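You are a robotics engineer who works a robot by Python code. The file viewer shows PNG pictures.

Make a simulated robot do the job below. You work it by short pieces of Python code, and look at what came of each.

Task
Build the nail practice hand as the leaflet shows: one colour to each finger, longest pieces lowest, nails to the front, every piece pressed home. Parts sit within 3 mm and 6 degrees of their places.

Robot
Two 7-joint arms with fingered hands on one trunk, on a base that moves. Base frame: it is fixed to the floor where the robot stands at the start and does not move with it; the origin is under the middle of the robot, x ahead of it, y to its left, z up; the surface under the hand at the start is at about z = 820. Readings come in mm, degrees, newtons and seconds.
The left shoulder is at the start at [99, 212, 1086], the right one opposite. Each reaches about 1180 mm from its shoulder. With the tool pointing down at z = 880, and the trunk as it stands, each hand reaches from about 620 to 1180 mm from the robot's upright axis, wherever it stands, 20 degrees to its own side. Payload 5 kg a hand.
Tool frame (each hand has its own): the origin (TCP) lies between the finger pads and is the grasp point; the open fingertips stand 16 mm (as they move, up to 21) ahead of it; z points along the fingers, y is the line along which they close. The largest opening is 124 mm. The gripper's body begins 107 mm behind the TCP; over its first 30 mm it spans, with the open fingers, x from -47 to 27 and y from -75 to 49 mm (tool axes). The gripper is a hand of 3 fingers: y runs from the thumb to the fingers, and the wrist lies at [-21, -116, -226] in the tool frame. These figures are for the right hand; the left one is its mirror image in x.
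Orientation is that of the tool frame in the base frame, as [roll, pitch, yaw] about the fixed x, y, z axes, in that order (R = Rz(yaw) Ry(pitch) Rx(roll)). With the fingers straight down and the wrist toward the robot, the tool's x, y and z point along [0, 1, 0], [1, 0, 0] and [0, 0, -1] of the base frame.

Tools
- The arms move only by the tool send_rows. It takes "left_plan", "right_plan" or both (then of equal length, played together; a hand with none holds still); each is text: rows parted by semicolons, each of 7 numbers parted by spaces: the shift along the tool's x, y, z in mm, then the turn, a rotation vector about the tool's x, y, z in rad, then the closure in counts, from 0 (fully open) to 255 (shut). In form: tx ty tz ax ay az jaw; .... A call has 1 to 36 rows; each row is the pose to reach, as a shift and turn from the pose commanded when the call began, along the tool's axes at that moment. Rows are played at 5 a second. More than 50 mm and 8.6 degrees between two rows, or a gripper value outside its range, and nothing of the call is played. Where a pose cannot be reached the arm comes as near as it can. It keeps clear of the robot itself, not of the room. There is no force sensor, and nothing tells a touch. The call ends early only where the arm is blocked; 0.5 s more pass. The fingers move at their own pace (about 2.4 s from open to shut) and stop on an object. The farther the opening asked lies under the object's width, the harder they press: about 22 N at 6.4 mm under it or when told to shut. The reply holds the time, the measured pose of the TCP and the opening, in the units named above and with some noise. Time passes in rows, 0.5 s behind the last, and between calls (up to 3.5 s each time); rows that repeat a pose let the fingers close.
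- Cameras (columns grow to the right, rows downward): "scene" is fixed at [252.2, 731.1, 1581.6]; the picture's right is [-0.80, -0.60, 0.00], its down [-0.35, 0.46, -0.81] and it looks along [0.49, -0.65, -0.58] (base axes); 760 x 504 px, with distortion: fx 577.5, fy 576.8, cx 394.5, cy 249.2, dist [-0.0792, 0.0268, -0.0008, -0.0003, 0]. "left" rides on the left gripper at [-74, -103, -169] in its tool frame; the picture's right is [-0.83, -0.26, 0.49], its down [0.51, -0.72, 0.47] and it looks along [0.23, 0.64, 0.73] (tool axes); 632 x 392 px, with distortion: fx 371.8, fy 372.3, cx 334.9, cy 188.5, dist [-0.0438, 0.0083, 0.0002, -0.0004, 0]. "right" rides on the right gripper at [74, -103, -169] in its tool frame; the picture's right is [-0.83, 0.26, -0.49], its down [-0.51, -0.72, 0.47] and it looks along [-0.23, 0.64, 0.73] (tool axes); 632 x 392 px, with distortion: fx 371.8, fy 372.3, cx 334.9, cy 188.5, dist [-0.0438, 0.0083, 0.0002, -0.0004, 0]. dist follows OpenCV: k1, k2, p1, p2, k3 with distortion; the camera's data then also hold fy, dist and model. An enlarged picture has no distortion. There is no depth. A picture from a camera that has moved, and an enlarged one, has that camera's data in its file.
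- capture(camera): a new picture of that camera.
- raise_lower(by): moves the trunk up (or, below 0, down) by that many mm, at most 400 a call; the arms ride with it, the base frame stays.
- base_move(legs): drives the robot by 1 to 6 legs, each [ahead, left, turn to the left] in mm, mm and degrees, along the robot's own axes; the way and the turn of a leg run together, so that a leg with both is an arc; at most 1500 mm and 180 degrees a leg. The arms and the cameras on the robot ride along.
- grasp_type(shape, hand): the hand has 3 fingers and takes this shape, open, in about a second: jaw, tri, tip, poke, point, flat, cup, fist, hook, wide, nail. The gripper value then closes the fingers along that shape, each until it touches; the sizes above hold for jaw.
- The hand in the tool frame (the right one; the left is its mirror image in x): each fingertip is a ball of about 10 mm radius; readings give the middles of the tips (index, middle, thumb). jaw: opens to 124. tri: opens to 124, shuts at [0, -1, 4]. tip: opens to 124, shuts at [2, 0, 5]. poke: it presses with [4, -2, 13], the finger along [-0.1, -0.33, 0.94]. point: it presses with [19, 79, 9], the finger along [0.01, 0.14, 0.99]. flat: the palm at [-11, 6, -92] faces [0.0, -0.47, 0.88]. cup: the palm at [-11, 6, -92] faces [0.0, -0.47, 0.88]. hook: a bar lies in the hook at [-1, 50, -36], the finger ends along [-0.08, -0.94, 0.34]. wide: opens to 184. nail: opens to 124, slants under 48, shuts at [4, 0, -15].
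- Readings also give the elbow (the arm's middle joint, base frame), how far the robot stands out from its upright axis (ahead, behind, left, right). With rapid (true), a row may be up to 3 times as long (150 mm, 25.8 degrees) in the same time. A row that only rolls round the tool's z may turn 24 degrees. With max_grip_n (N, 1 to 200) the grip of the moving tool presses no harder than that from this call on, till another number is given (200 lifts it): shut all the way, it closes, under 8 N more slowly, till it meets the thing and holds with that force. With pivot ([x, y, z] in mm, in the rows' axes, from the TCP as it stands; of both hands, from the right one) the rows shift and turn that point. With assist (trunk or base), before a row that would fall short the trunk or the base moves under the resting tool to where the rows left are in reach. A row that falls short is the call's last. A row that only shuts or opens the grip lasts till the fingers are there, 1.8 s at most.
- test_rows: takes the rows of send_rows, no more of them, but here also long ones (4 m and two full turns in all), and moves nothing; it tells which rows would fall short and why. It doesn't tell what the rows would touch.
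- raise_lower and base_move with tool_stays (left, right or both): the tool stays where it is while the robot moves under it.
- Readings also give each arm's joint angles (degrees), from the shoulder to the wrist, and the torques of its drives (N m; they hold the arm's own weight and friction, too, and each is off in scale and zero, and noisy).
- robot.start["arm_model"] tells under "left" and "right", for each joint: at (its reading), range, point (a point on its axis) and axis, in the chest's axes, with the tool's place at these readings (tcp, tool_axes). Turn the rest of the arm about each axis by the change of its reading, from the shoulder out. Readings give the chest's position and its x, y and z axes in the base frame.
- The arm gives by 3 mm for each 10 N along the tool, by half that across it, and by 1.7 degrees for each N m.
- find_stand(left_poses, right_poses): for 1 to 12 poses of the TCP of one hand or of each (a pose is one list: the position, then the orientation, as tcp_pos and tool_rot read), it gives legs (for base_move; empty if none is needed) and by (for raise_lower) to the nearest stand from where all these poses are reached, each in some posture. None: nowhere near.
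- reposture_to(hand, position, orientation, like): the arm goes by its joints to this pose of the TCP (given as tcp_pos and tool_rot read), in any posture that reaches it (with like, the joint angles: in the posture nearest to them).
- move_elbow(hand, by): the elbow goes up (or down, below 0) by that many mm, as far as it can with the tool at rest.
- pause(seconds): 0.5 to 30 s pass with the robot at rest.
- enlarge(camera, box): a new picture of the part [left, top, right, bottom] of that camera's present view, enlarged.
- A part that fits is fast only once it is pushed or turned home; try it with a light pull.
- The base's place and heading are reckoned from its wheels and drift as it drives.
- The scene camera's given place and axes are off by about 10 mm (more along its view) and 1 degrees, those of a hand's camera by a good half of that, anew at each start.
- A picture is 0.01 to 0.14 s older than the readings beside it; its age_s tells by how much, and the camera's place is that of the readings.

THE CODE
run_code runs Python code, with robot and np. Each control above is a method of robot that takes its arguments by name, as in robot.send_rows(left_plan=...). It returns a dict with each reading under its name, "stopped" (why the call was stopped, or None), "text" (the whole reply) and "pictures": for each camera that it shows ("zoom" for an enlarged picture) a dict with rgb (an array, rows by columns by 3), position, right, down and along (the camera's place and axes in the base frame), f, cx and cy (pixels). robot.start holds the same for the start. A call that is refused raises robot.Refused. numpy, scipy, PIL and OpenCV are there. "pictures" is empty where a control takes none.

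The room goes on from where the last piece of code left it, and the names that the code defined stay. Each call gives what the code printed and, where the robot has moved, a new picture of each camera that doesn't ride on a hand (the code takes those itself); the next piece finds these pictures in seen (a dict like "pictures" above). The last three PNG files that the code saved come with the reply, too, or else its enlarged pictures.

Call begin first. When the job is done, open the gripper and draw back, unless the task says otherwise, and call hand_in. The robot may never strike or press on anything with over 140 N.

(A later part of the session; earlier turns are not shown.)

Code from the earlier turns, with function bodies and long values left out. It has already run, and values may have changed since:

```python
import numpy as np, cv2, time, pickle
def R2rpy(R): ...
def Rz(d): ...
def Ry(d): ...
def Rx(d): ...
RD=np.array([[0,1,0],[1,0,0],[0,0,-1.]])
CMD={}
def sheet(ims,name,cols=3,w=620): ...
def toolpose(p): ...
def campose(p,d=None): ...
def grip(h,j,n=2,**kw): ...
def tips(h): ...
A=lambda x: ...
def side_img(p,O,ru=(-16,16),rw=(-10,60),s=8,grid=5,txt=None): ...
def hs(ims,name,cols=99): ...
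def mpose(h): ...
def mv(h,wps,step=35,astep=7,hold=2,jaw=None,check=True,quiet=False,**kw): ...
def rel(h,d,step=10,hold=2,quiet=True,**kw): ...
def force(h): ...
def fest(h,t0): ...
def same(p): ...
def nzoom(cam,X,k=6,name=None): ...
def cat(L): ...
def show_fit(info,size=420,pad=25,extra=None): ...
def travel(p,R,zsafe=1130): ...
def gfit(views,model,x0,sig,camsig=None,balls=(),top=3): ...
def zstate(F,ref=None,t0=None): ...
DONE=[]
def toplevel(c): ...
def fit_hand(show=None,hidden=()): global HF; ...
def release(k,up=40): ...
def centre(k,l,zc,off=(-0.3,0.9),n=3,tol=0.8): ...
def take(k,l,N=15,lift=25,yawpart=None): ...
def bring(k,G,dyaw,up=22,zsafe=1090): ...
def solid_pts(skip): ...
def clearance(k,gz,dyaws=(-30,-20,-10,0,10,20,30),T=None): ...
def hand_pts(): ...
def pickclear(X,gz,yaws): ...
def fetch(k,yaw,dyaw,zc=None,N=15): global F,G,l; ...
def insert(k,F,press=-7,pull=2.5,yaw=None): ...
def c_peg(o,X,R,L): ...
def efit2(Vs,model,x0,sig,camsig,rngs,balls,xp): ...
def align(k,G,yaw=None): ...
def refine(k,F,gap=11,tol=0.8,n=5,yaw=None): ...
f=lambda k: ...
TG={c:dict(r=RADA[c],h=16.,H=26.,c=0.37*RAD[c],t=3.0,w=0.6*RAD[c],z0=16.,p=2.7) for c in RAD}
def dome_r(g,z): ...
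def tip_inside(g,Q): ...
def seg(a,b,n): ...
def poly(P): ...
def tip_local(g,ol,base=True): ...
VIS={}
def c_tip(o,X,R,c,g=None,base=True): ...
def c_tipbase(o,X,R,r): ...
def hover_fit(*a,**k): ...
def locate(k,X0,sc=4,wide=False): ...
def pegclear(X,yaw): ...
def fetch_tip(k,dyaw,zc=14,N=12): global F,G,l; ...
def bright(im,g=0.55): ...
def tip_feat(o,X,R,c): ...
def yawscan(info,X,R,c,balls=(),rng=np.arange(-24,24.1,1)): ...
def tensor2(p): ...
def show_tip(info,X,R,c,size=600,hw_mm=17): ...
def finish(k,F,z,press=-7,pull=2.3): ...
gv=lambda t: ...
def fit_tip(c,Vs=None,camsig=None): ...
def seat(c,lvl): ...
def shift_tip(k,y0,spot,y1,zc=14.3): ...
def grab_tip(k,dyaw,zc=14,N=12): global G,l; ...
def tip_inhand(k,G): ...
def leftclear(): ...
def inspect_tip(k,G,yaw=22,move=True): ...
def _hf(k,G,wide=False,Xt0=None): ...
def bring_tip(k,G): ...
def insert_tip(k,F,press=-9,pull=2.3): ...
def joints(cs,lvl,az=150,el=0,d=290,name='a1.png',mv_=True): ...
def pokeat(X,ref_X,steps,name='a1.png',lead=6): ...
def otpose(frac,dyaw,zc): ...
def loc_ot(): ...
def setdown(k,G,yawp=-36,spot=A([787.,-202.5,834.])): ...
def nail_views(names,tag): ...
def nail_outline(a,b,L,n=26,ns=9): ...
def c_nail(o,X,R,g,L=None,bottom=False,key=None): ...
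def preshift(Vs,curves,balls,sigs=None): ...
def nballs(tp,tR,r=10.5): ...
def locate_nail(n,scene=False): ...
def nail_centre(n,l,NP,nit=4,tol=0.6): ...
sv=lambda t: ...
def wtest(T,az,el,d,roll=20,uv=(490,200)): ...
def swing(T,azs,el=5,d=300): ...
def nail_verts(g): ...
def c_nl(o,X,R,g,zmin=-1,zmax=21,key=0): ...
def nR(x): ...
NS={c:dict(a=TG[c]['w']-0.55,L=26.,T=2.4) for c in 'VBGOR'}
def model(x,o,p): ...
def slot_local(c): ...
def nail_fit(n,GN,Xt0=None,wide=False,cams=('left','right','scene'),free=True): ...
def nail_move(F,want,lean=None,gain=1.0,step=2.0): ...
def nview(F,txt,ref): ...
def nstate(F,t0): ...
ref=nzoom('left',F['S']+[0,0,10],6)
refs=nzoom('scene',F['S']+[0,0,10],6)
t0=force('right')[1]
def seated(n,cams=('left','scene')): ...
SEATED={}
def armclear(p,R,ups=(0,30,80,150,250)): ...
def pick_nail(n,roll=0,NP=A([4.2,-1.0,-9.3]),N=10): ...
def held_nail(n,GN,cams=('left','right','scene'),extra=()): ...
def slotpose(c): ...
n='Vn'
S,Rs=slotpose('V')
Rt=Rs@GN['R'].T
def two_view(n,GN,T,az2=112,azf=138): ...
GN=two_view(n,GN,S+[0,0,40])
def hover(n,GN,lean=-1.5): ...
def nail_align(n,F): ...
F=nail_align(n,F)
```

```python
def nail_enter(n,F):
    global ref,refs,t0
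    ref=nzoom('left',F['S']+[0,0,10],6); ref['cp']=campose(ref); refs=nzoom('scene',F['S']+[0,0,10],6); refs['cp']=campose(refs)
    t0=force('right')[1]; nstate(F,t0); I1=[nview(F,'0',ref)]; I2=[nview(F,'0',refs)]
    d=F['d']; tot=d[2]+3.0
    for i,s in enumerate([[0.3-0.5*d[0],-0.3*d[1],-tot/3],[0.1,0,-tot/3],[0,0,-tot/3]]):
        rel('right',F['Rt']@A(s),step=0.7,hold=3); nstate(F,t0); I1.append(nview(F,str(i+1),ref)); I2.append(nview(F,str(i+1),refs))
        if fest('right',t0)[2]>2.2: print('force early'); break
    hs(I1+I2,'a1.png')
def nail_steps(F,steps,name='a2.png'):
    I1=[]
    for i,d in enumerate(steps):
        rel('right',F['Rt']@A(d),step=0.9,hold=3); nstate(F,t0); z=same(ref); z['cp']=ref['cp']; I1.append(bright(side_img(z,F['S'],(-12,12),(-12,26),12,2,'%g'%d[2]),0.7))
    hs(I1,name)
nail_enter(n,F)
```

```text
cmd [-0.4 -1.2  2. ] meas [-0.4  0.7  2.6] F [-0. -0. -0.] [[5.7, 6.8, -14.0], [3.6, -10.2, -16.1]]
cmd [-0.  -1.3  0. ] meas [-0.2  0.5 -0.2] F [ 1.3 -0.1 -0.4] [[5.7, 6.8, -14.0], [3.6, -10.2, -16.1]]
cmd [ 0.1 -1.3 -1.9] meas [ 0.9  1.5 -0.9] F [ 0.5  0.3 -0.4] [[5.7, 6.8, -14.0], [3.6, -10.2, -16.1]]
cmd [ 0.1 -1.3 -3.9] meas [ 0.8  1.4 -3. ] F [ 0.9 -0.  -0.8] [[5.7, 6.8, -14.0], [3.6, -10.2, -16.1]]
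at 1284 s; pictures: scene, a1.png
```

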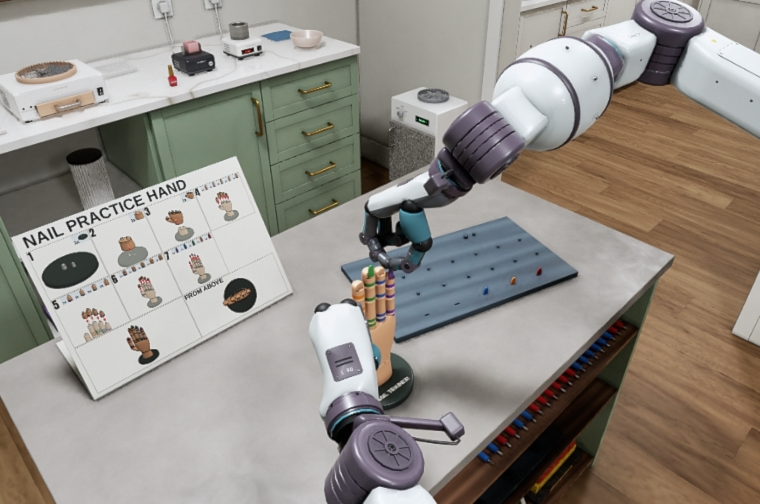

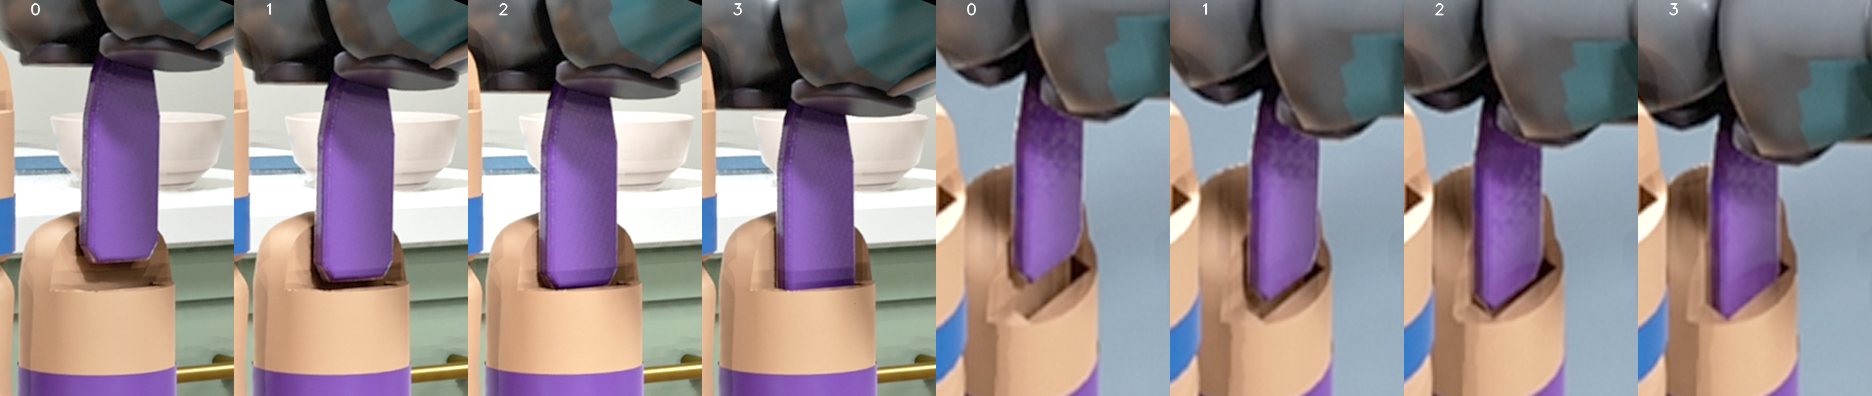

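```python
nail_steps(F,[[0,0,-2.5],[0,0,-2.5],[0.3,0,-2.5],[0.3,0,-2.5]],'a1.png')
nail_steps(F,[[-0.6,0,7],[0,0,2],[0,0,1.3]],'a2.png')
```

```text
cmd [ 0.1 -1.3 -6.4] meas [ 1.2  1.1 -4.8] F [ 1.6  0.7 -0.3] [[5.7, 6.8, -14.0], [3.6, -10.2, -16.1]]
cmd [ 0.1 -1.3 -8.9] meas [-1.1  0.8 -6.4] F [3.2 0.7 2.4] [[6.1, 7.1, -14.9], [3.6, -10.2, -16.1]]
cmd [  0.4  -1.3 -11.4] meas [-0.9  0.7 -6.6] F [2.3 0.5 3.2] [[6.1, 7.1, -14.9], [3.2, -10.1, -17.0]]
cmd [  0.7  -1.3 -13.9] meas [ 0.7  0.7 -7.6] F [2.7 0.5 8.8] [[6.1, 7.1, -14.9], [3.2, -10.1, -17.0]]
cmd [ 0.1 -1.3 -6.9] meas [-0.1  1.9 -6.3] F [ 2.3  1.  -1.1] [[6.1, 7.1, -14.9], [3.2, -9.7, -15.8]]
cmd [ 0.1 -1.3 -4.9] meas [ 0.2  1.1 -4.9] F [-0.2  0.5 -2.8] [[5.5, 6.9, -14.0], [3.2, -9.7, -15.8]]
cmd [ 0.1 -1.3 -3.6] meas [-0.3  0.7 -5. ] F [ 0.1  0.5 -2.6] [[5.5, 6.9, -14.0], [3.2, -9.7, -15.8]]
at 1294 s; pictures: scene, a1.png, a2.png
```

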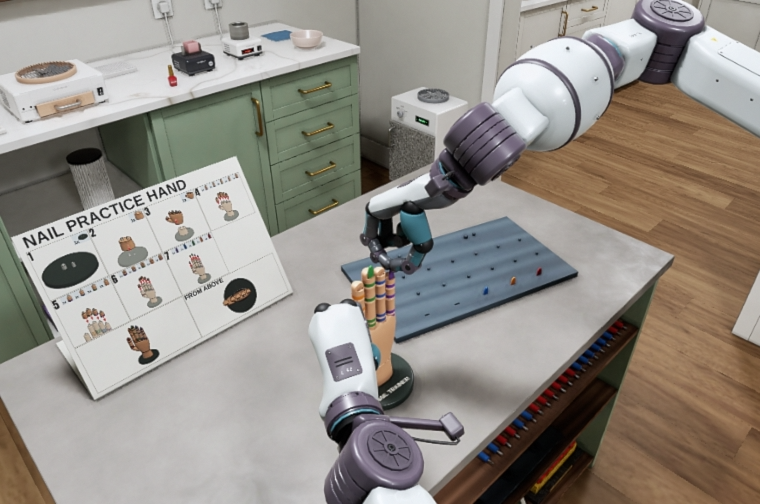

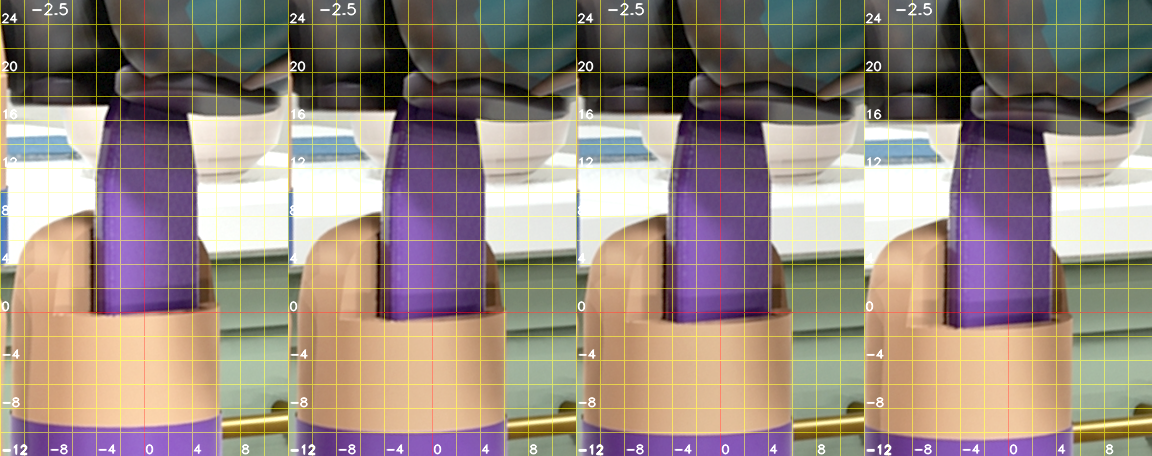

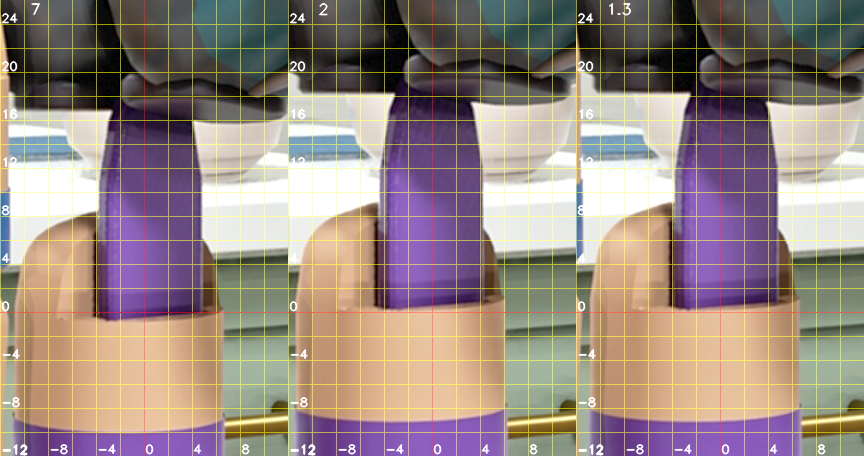

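```python
def nail_release(n,F,dn=-2.2,side=0):
    rel('right',[0,0,dn],step=1,hold=2); grip('right',228,4)
    rel('right',F['Rt']@[0,side,14],step=3,hold=0); rel('right',F['Rt']@[0,side*2,45],step=12); DONE.append(n)
    sheet(seated(n),'a1.png',2,500)
nail_release(n,F,side=-1)
```

```text
Vn tip off [-1.  -0.2 -0.4 -0. ] nail vs 5 mm seat [-0.12  0.13 -0.47] tilts/yaw [-0.1 -0.4 -2.3] inl [179, 155]
at 1299 s; pictures: scene, a1.png
```

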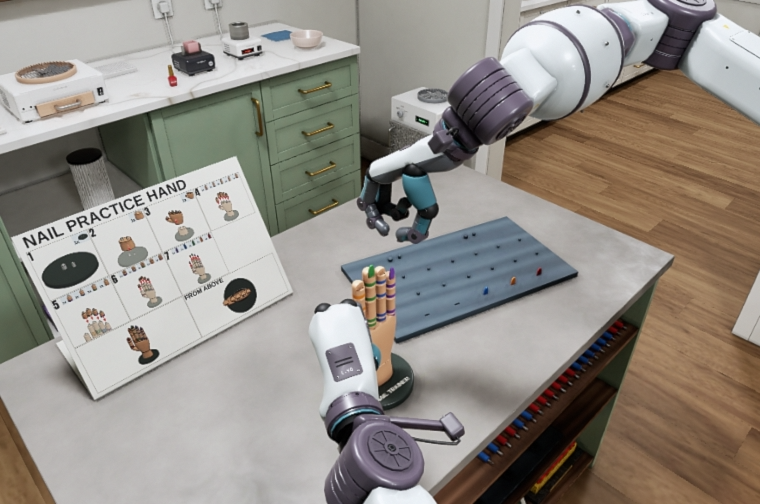

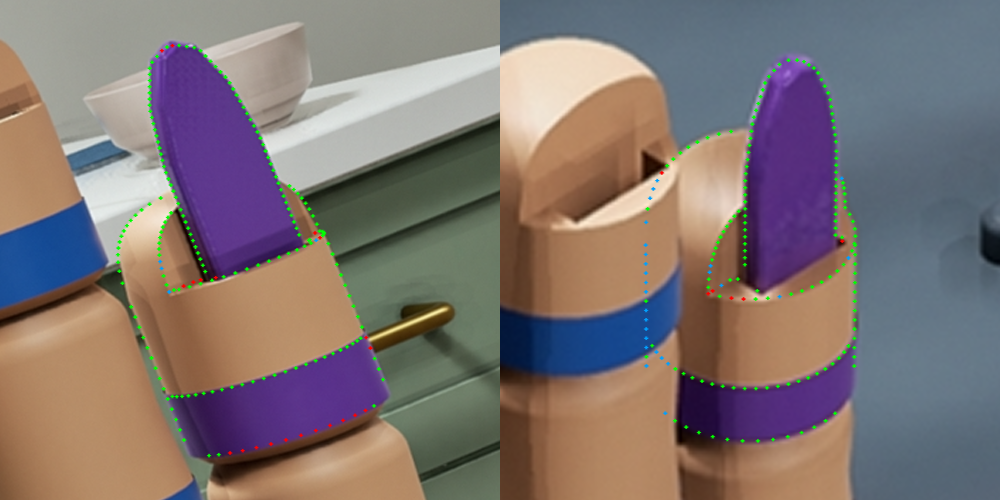

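```python
def fetch_nail(n,roll,up=50,az=(150,112,138)):
    S,Rs=slotpose(n[0]); swing(S+[0,0,up-15],(az[0],),5)
    GN=pick_nail(n,roll); rel('right',[0,0,30],step=8,hold=0)
    Rt=Rs@GN['R'].T
    travel(S+Rs@[-4,0,up]-Rt@GN['p'],Rt,1160); print(leftclear())
    GN=held_nail(n,GN); GN=two_view(n,GN,S+[0,0,up-10],az[1])
    swing(S+[0,0,8],(125,az[2]),5); return GN
n='Bn'; GN=fetch_nail(n,3)
```

```text
seen [-0.49 -0.61  0.  ] top in tool [11.04  2.36  5.91] inl 57
err [-0.28 -1.38  0.17]
seen [ 0.42 -0.69  0.  ] top in tool [ 4.37 -0.1  -8.86] inl 44
seen [ 0.39 -0.69  0.  ] top in tool [ 4.37 -0.19 -8.76] inl 44
seen [0.25 0.32 0.  ] top in tool [  4.73  -0.64 -10.41] inl 46
seen [-0.59 -0.22  0.  ] top in tool [ 4.59 -0.53 -9.27] inl 44
0.0 [[6.7, 6.6, -15.2], [-12.4, -3.7, -69.6], [3.2, -10.8, -15.7]]
(94, 79)
shift [ 0.9 -3.7 -0.9] turn [-12.3  -3.2  -2.1] +- [0.6 1.2 1. ] [78, 33, 58]
shift [ 0.2 -0.3 -0.1] turn [-0.  -0.  -0.1] +- [0.6 1.1 1. ] [77, 29, 57]
top in tool [ 6.7 -0.5 -7.1]
shift [ 0.7 -0.2  0.6] turn [-0.2 -0.5 -1.4] +- [0.5 0.5 0.5] [77, 28, 56, 76]
shift [-0. -0.  0.] turn [0. 0. 0.] +- [0.5 0.5 0.5] [77, 28, 56, 75]
top in tool [ 6.8 -0.6 -7.2]
at 1330 s; pictures: scene, a3.png, a2.png
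```

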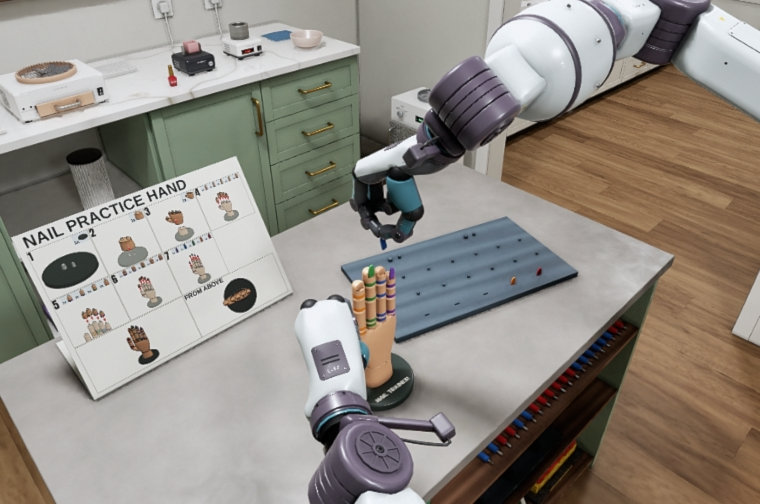

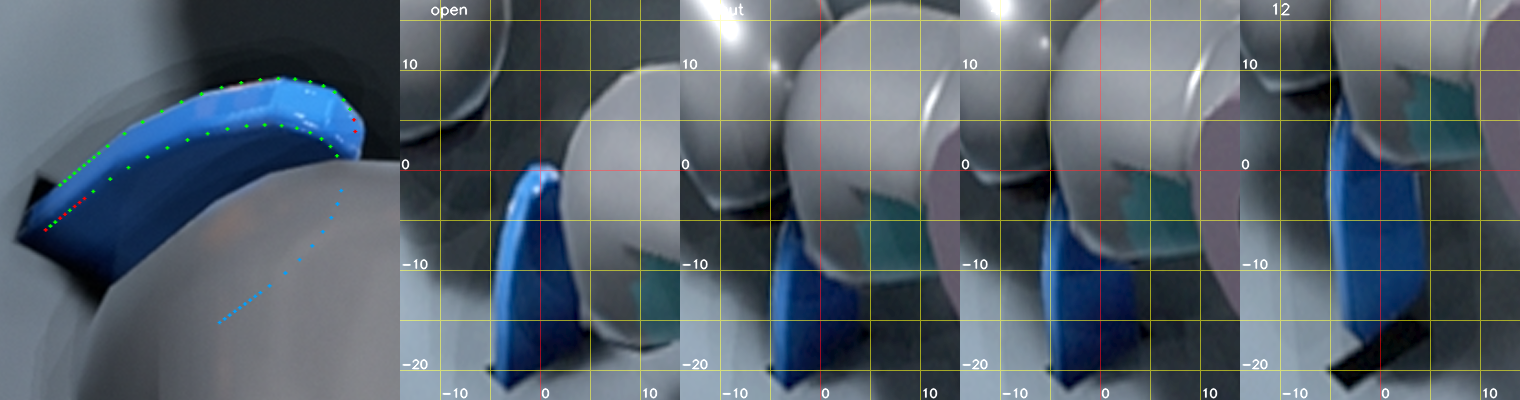

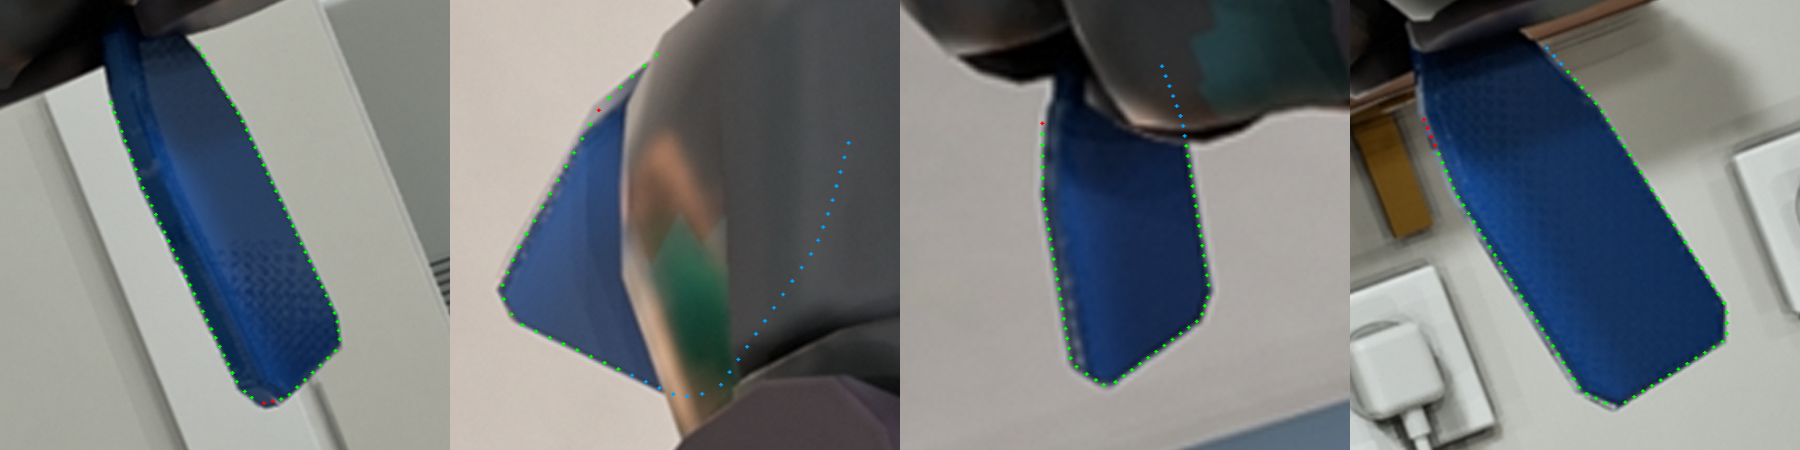

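```python
F=hover(n,GN); F=nail_align(n,F); print(F['G']['p']+F['G']['R']@[0,0,26])
```

```text
hand rpy [15.61  1.6  -4.45]
nail-slot [-4.48  1.12 18.21] +- [0.09 0.09 0.08] top leans back/left, yaw [2.6 1.3 8.2] tip moved [-0.8  0.2 -0.4 -0.3] inl [220, 107, 202]
(80, 97)
nail-slot [-1.27 -0.25  9.73] +- [0.1  0.1  0.08] top leans back/left, yaw [-2.3  0.3  5.2] tip moved [-0.5  0.4  0.2 -0. ] inl [244, 124, 193]
nail-slot [-0.3   0.39  3.7 ] +- [0.1  0.1  0.08] top leans back/left, yaw [-2.5  0.6  5. ] tip moved [-0.  -0.   0.3  0. ] inl [218, 125, 185]
nail-slot [-0.35  0.44  2.71] +- [0.1  0.1  0.09] top leans back/left, yaw [-2.8  0.9  4.9] tip moved [-0.   0.1 -0.1  0.1] inl [213, 113, 185]
nail-slot [-1.   -0.29  3.63] +- [0.1  0.1  0.09] top leans back/left, yaw [-2.7  0.8  5.5] tip moved [ 0.1 -0.1  0.1 -0.3] inl [210, 127, 174]
nail-slot [-1.92 -0.77  2.91] +- [0.11 0.09 0.08] top leans back/left, yaw [3.3 2.6 5.6] tip moved [ 0.1 -0.1  0.1 -0.2] inl [211, 111, 180]
nail-slot [-0.6  -1.34  2.94] +- [0.11 0.09 0.08] top leans back/left, yaw [4.5 3.7 5.6] tip moved [-0.1  0.2 -0.1  0.1] inl [214, 120, 171]
nail-slot [-0.57 -0.46  2.09] +- [0.19 0.13 0.28] top leans back/left, yaw [5.7 4.  2. ] tip moved [ 0.2 -0.2 -0.1  0.2] inl [204, 95, 164]
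nail-slot [-0.37 -0.45  2.97] +- [0.12 0.09 0.08] top leans back/left, yaw [5.6 4.1 2. ] tip moved [-0.2  0.3  0.1  0.1] inl [212, 103, 190]
[ 7.21 -0.6  -6.63]
at 1341 s; pictures: scene, a1.png
```

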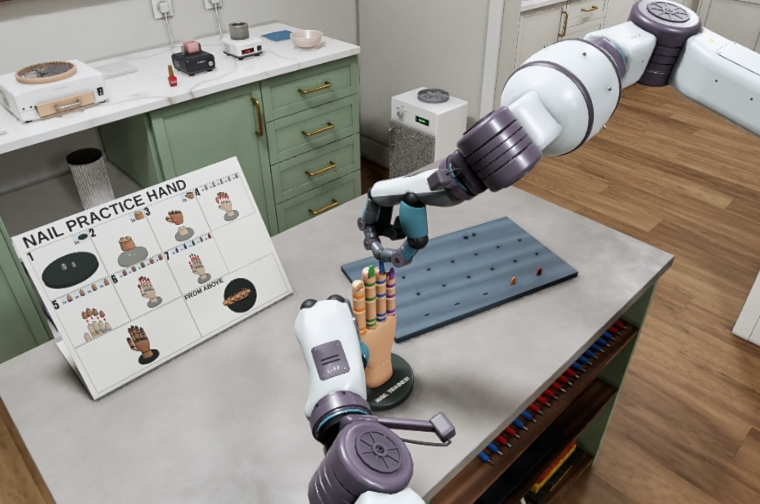

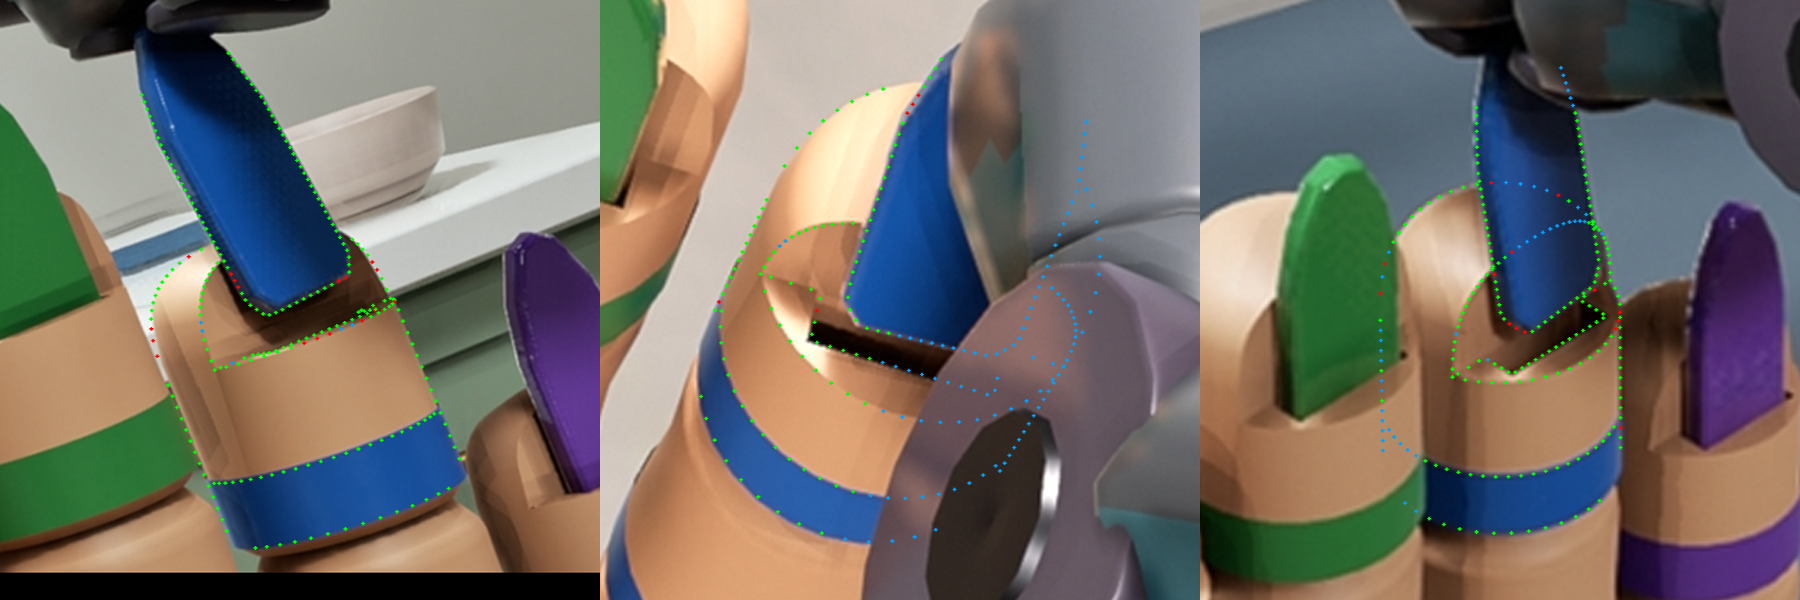

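```python
nail_move(F,[-0.3,0,3.0],lean=-2.0,gain=0.6,step=1.2); F=nail_fit(n,F['G'],F['Xt']); ims=show_fit(F['info'],450)
for i in range(2):
    d=F['d']
    if -0.45<d[0]<0.7 and abs(d[1])<1.0: break
    nail_move(F,[0.1,0,2.5],gain=0.5,step=1); F=nail_fit(n,F['G'],F['Xt'])
print(F['G']['p']+F['G']['R']@[0,0,26])
sheet(ims+show_fit(F['info'],450),'a2.png',3,450)
d=F['d']
if -0.45<d[0]<0.7 and abs(d[1])<1.0 and F['ang'][0]<2.5: nail_enter(n,F)
```

```text
nail-slot [-0.27  0.79  3.16] +- [0.12 0.1  0.08] top leans back/left, yaw [-3.2 -0.5 -0.9] tip moved [ 0.  -0.1 -0.   0.2] inl [216, 97, 199]
[ 7.55 -0.75 -7.14]
cmd [-0.6 -1.5  2.9] meas [-0.8  0.7  2.7] F [-0. -0. -0.] [[6.4, 5.7, -14.5], [2.9, -8.7, -17.1]]
cmd [-0.1 -1.7  0.8] meas [-0.8 -0.   1.8] F [-0.9 -0.6  0.7] [[6.4, 5.7, -14.5], [2.9, -8.7, -17.1]]
cmd [-0.  -1.7 -1.3] meas [ 0.2  0.8 -0.6] F [-1.6 -0.5  1.1] [[6.4, 5.7, -14.5], [2.9, -8.7, -17.1]]
cmd [-0.  -1.7 -3.3] meas [-0.2  0.6 -3.8] F [-1.7 -1.4  1. ] [[7.1, 5.5, -14.8], [3.0, -8.3, -15.2]]
at 1348 s; pictures: scene, a2.png, a1.png
```

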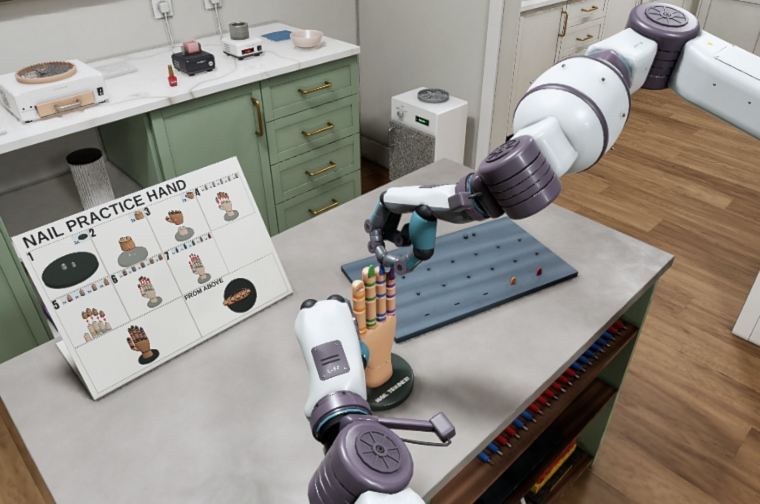

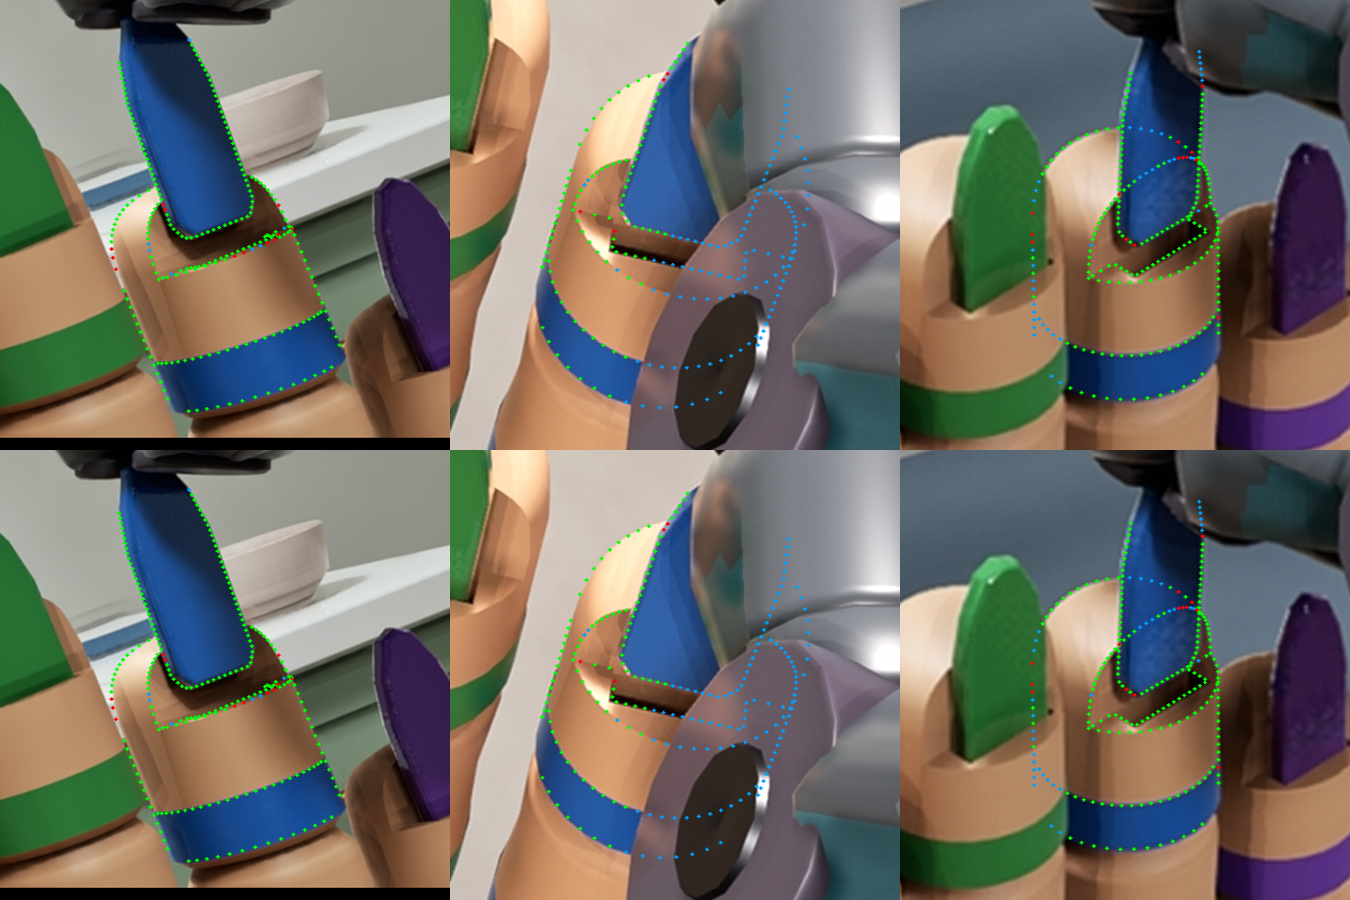

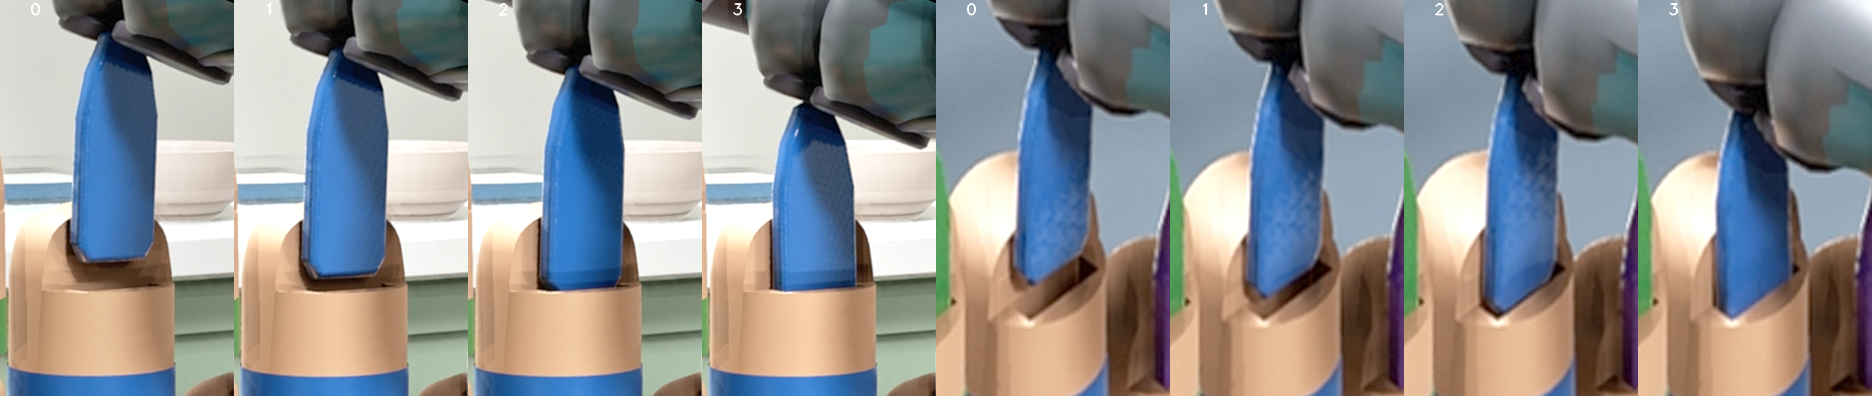

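```python
grip('right',222,4); rel('right',[0,0,12],step=3,hold=0); rel('right',[0,0,25],step=10,hold=0)
p0=CMD['right'][0]; Rb=F['Rt']@Rx(5)@RD
mv('right',[(p0,Rb)],quiet=True,hold=3,astep=5)
sheet(seated(n),'a1.png',2,500)
```

```text
Traceback (most recent call last):
  File "code171", line 4, in <module>
    sheet(seated(n),'a1.png',2,500)
          ~~~~~~^^^
IndexError: boolean index did not match indexed array along axis 0; size of axis is 180 but size of corresponding boolean axis is 181
at 1355 s; pictures: scene, 3292_zoom.png, 3294_zoom.png
```

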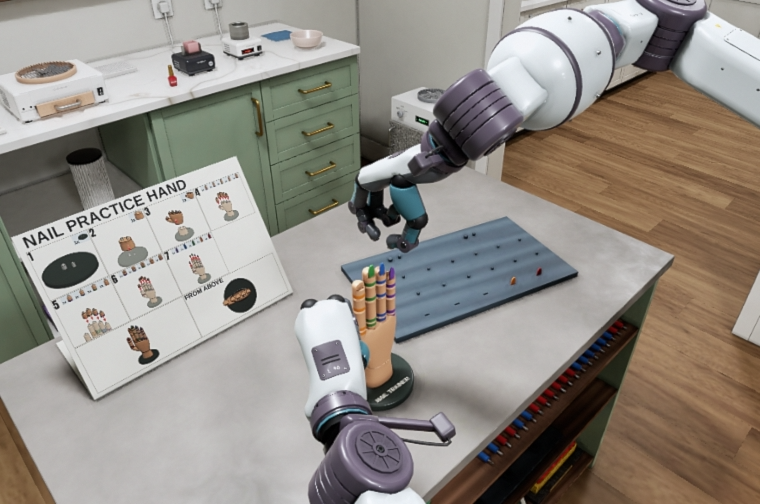

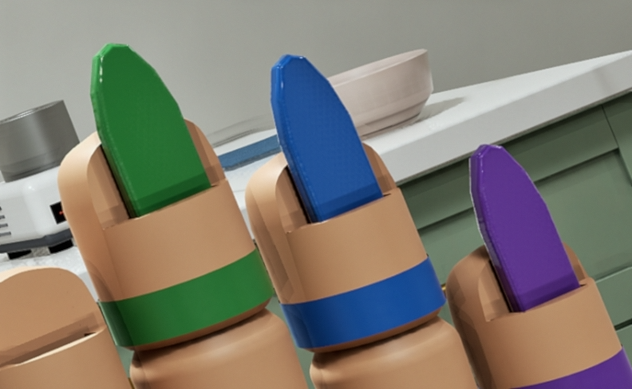

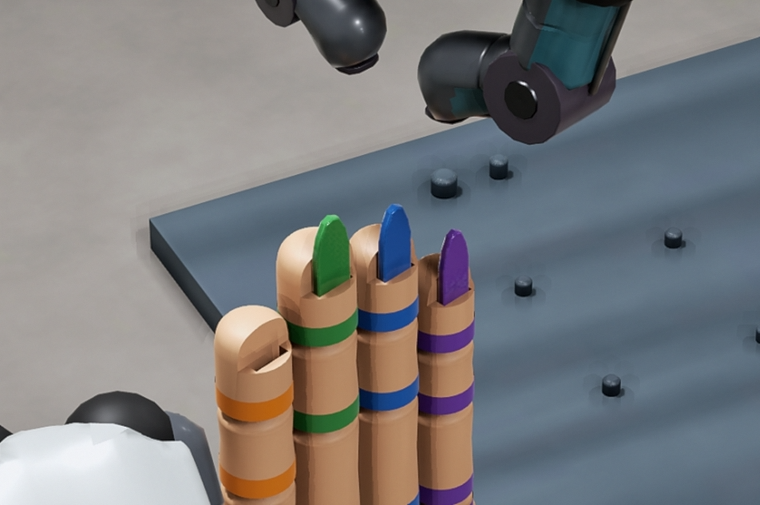

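```python
for f in ('lib38.py','lib39.py'):
    t=open(f).read().replace("kk=('occ',p['key'])","kk=('occ',tuple(np.round(o,3)))"); open(f,'w').write(t); exec(t)
ims=seated(n); x=SEATED[n]; Rt=Rz(x[3]); top=x[:3]+Rt@(slot_local('B')-[0,0,5]+x[4:7])+Rt@nR(x[7:10])@[0,0,26]; print(top)
def loc_top(n,top,Rt):
    Vs=[nzoom('right',top-[0,0,10],5)]; tp,tR=toolpose(Vs[0]); VIS.clear(); B=nballs(tp,tR); c=n[0]
    o0=top-Rt@(slot_local(c)+[0,0,21])
    def model(x,o,p):
        P,T=c_tip(o,o0+x-top,Rt,c); return cat([c_nl(o,x-[0,0,26],Rt,NS[c],zmin=7,zmax=27),(P,T)])
    x,cov,info=gfit(Vs,model,top,[1.2,1.2,0.02],None,B,top=2); l=tR.T@(x-tp); print('seen',x-top,'top in tool',l,info[0]['inl'].sum()); return l,info
def repinch(n,top,Rt,R,NP=A([3.3,-1.0,-9.3])):
    pg=top-R@NP
    mv('right',[(pg+[0,0,10],R)],step=6,hold=3,quiet=True,check=False)
    l,info=loc_top(n,top,Rt); e=R@(l-NP)+[0,0,10]; print(e)
    if np.linalg.norm(e)>4: raise RuntimeError('off')
    mv('right',[(pg+e*[0.7,0.7,0.3],R)],step=3,hold=3,quiet=True,check=False)
    for i in range(4):
        l,info=loc_top(n,top,Rt); d=l-NP
        if abs(d).max()<0.8: break
        rel('right',R@(d*[0.55,0.55,0.7]),step=2,hold=3)
    return l,info
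l,info=repinch(n,top,Rt,Rb)
sheet(ims+show_fit(info,500)+[bright(side_img(nzoom('left',top,6),top,(-20,20),(-25,15),12,5),0.7)],'a1.png',4,480)
```

```text
Bn tip off [-0.8  0.1 -0.2  0.1] nail vs 5 mm seat [-0.03  0.28 -0.3 ] tilts/yaw [-1.  -1.6 -0.9] inl [173, 156]
[ 659.8   172.49 1075.11]
seen [-0.68 -1.22 -0.  ] top in tool [ 1.17 -0.91  1.47] 126
[-0.08 -1.18 -0.91]
seen [-1.52 -0.6  -0.  ] top in tool [ 1.87 -1.09 -9.11] 116
seen [-0.22 -1.14 -0.  ] top in tool [ 2.61 -1.82 -9.1 ] 122
seen [-0.3 -0.5  0. ] top in tool [ 3.19 -0.81 -8.51] 128
at 1360 s; pictures: scene, a1.png
```

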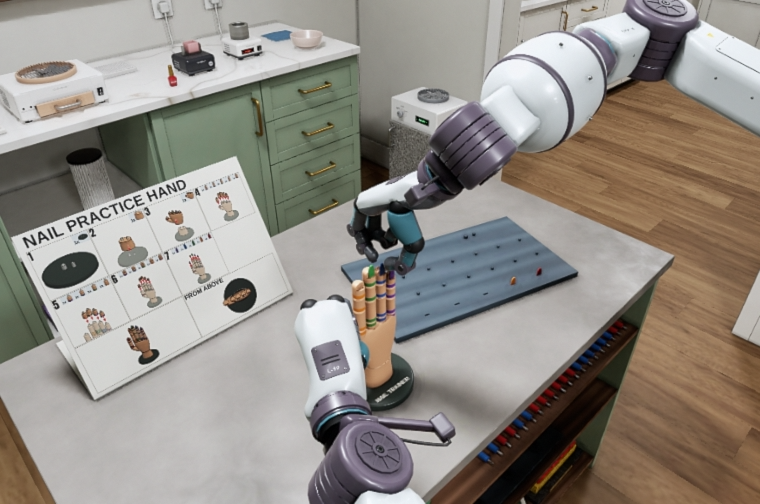

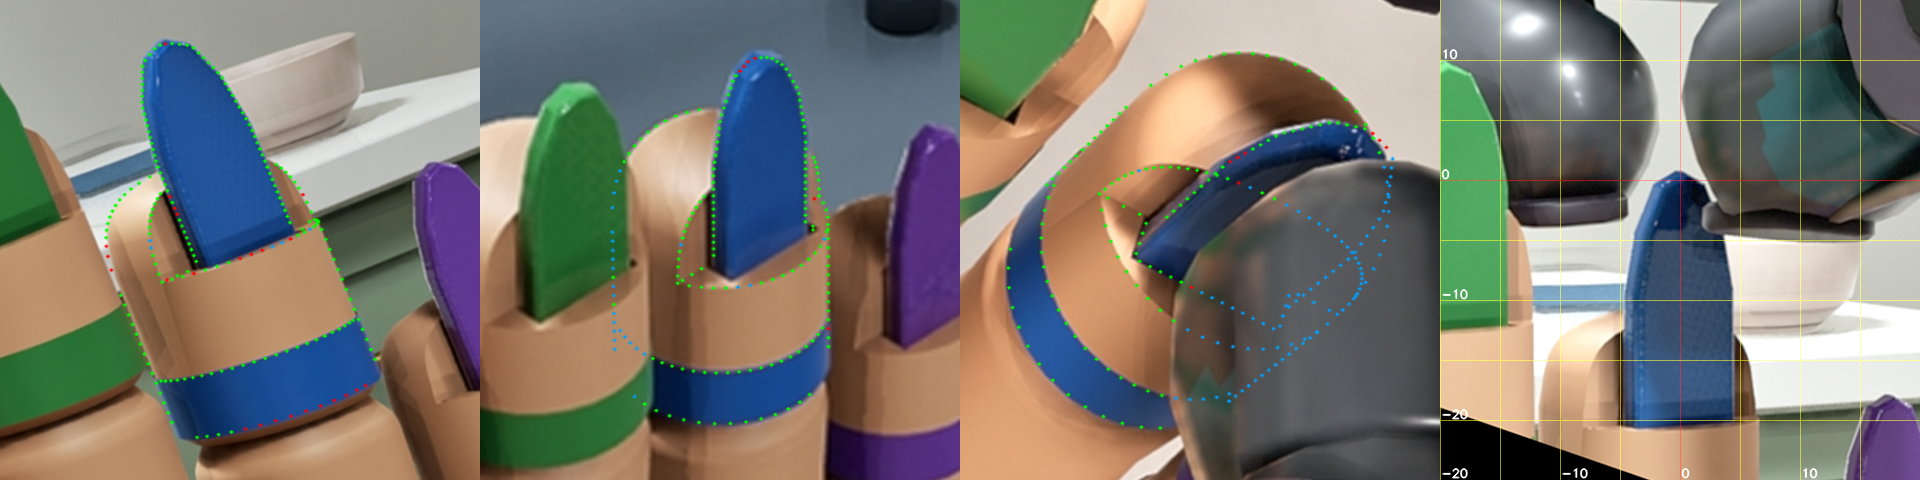

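```python
w=grip('right',255,6,max_grip_n=10); print(tips('right').tolist())
tp,tR=mpose('right'); F['S']=top-[0,0,20.7]; F['Rt']=Rt; F['G']=dict(p=tR.T@(top-[0,0,26]-tp),R=tR.T@Rt)
ref=nzoom('left',F['S']+[0,0,10],6); ref['cp']=campose(ref); t0=force('right')[1]; nstate(F,t0)
nail_steps(F,[[0,0,-2.5],[0.3,0,-2.5],[0.3,0,-2.5]],'a1.png')
nail_steps(F,[[-0.6,0,6.5],[0,0,2],[0,0,1.3]],'a2.png')
```

```text
[[6.4, 6.7, -13.9], [-12.0, -3.3, -69.4], [2.9, -10.0, -16.0]]
cmd [-0.  -1.4 -7.2] meas [ 0.   0.  -5.3] F [-0. -0. -0.] [[6.4, 6.7, -13.9], [2.9, -10.0, -16.0]]
cmd [-0.  -1.4 -9.7] meas [-1.1  1.  -6.5] F [ 2.2 -0.1  3.2] [[6.4, 6.7, -13.9], [2.9, -10.0, -16.0]]
cmd [  0.3  -1.4 -12.2] meas [-1.1 -0.7 -6.8] F [ 1.9 -0.1  7.4] [[6.4, 6.7, -13.9], [2.9, -10.0, -16.0]]
cmd [  0.6  -1.4 -14.7] meas [-1.6  1.  -9.2] F [ 1.5 -0.2  7. ] [[6.4, 6.7, -13.9], [3.4, -10.6, -17.2]]
cmd [-0.  -1.4 -8.2] meas [-0.1  0.7 -7.2] F [-0.7 -0.9  0. ] [[7.8, 5.5, -14.1], [3.4, -10.6, -17.2]]
cmd [-0.  -1.4 -6.2] meas [-0.1  0.7 -5.9] F [ 0.1  0.3 -2.4] [[7.1, 5.6, -13.8], [3.3, -10.4, -15.4]]
cmd [-0.  -1.4 -4.9] meas [ 0.3  0.7 -5.5] F [-0.7 -0.1 -1.3] [[7.1, 5.6, -13.8], [4.1, -9.9, -16.7]]
at 1372 s; pictures: scene, a1.png, a2.png
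```

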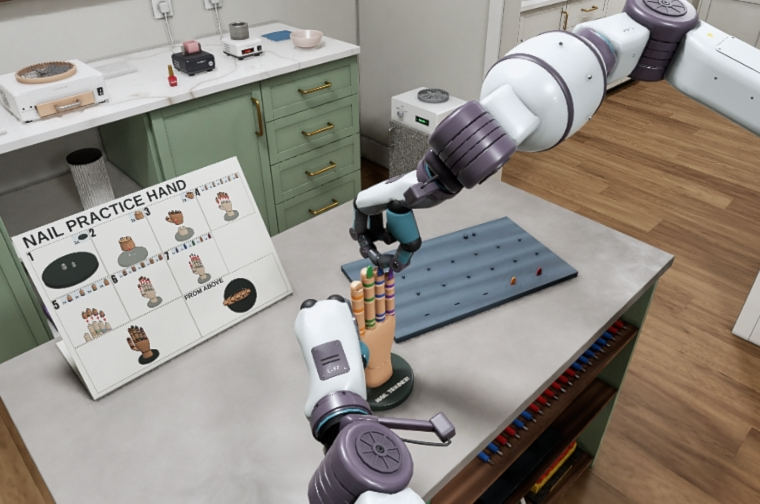

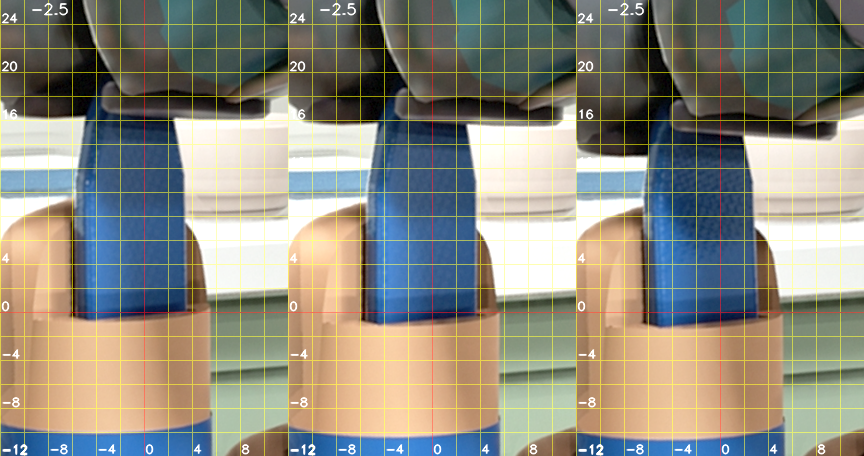

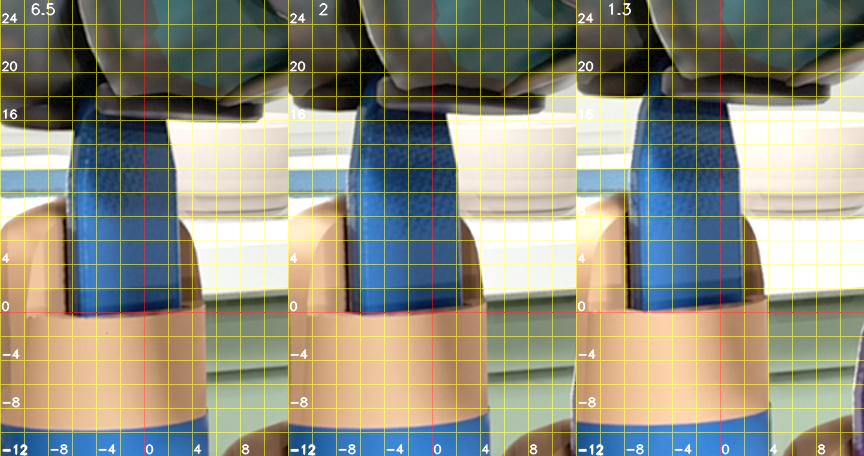

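```python
nail_steps(F,[[0,0,1.3],[0,0,-1.3]],'a2.png')
nail_release(n,F,dn=-1.8,side=-0.5)
```

```text
cmd [-0.  -1.4 -3.6] meas [ 1.   1.  -4.1] F [-0.4  0.3 -2. ] [[7.1, 5.6, -13.8], [4.1, -9.9, -16.7]]
cmd [-0.  -1.4 -4.9] meas [-0.3  0.1 -3.4] F [ 0.2 -0.   0.1] [[7.1, 5.6, -13.8], [4.1, -9.9, -16.7]]
Bn tip off [-0.7 -0.1 -0.7 -0.5] nail vs 5 mm seat [-0.09  0.1  -0.14] tilts/yaw [-0.8 -1.4 -0.2] inl [179, 155]
at 1380 s; pictures: scene, a2.png, a1.png
```

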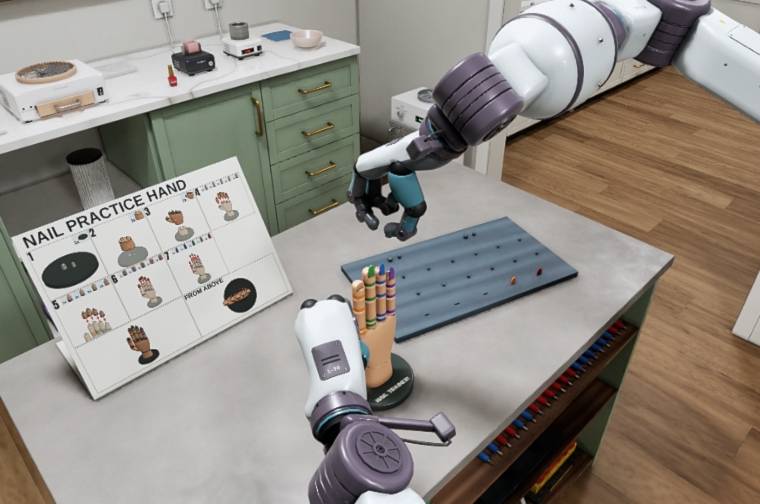

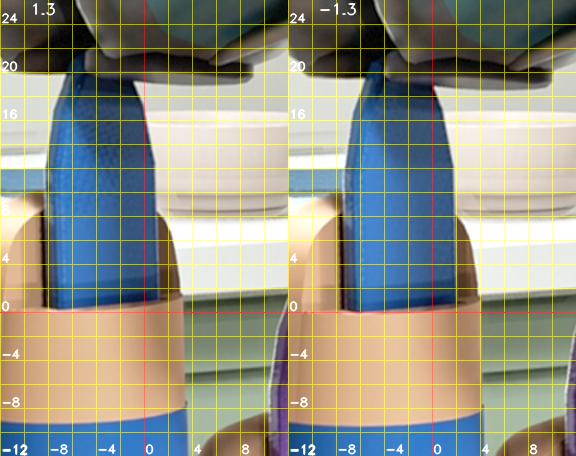

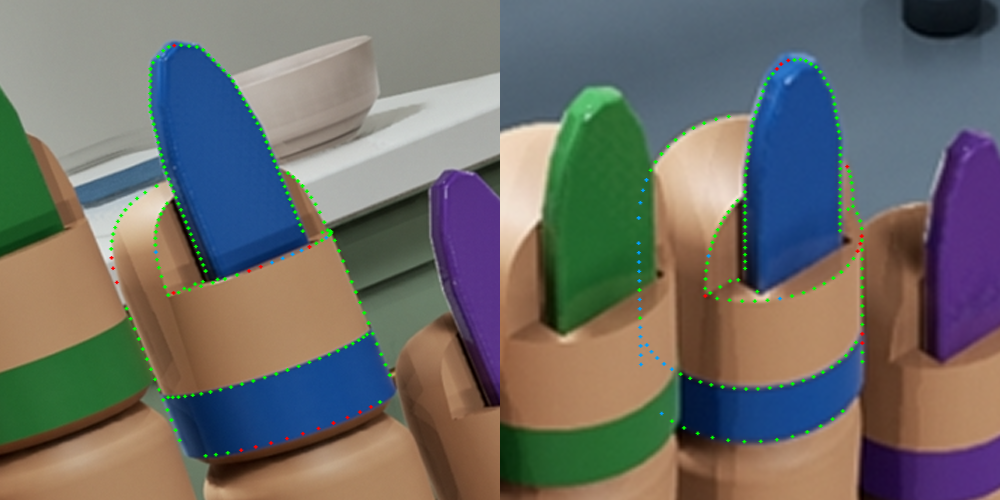

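```python
n='On'; S,Rs=slotpose('O'); swing(S+[0,0,35],(150,),5)
GN=pick_nail(n,-2,NP=A([2.8,-1.3,-10.1]))
G2=held_nail(n,GN,cams=('right','scene'))
```

```text
seen [ 0.28 -0.27  0.  ] top in tool [10.27  3.75  2.56] inl 67
err [ 0.96 -2.68  2.08]
seen [ 0.89 -1.36  0.  ] top in tool [ 2.13 -0.63 -9.18] inl 44
seen [ 0.55 -0.38  0.  ] top in tool [ 2.4  -1.19 -9.79] inl 44
0.2 [[5.4, 7.5, -14.8], [-13.7, -3.2, -66.8], [2.8, -9.9, -15.9]]
shift [-2.7  0.2  0.2] turn [-3.8  3.5  2.3] +- [1.9 2.  1. ] [34, 54]
shift [-0.1  0.2  0.1] turn [0.1 0.3 0.1] +- [1.9 2.  1. ] [35, 57]
top in tool [  3.5  -2.2 -10. ]
at 1396 s; pictures: scene, a3.png, a2.png
```

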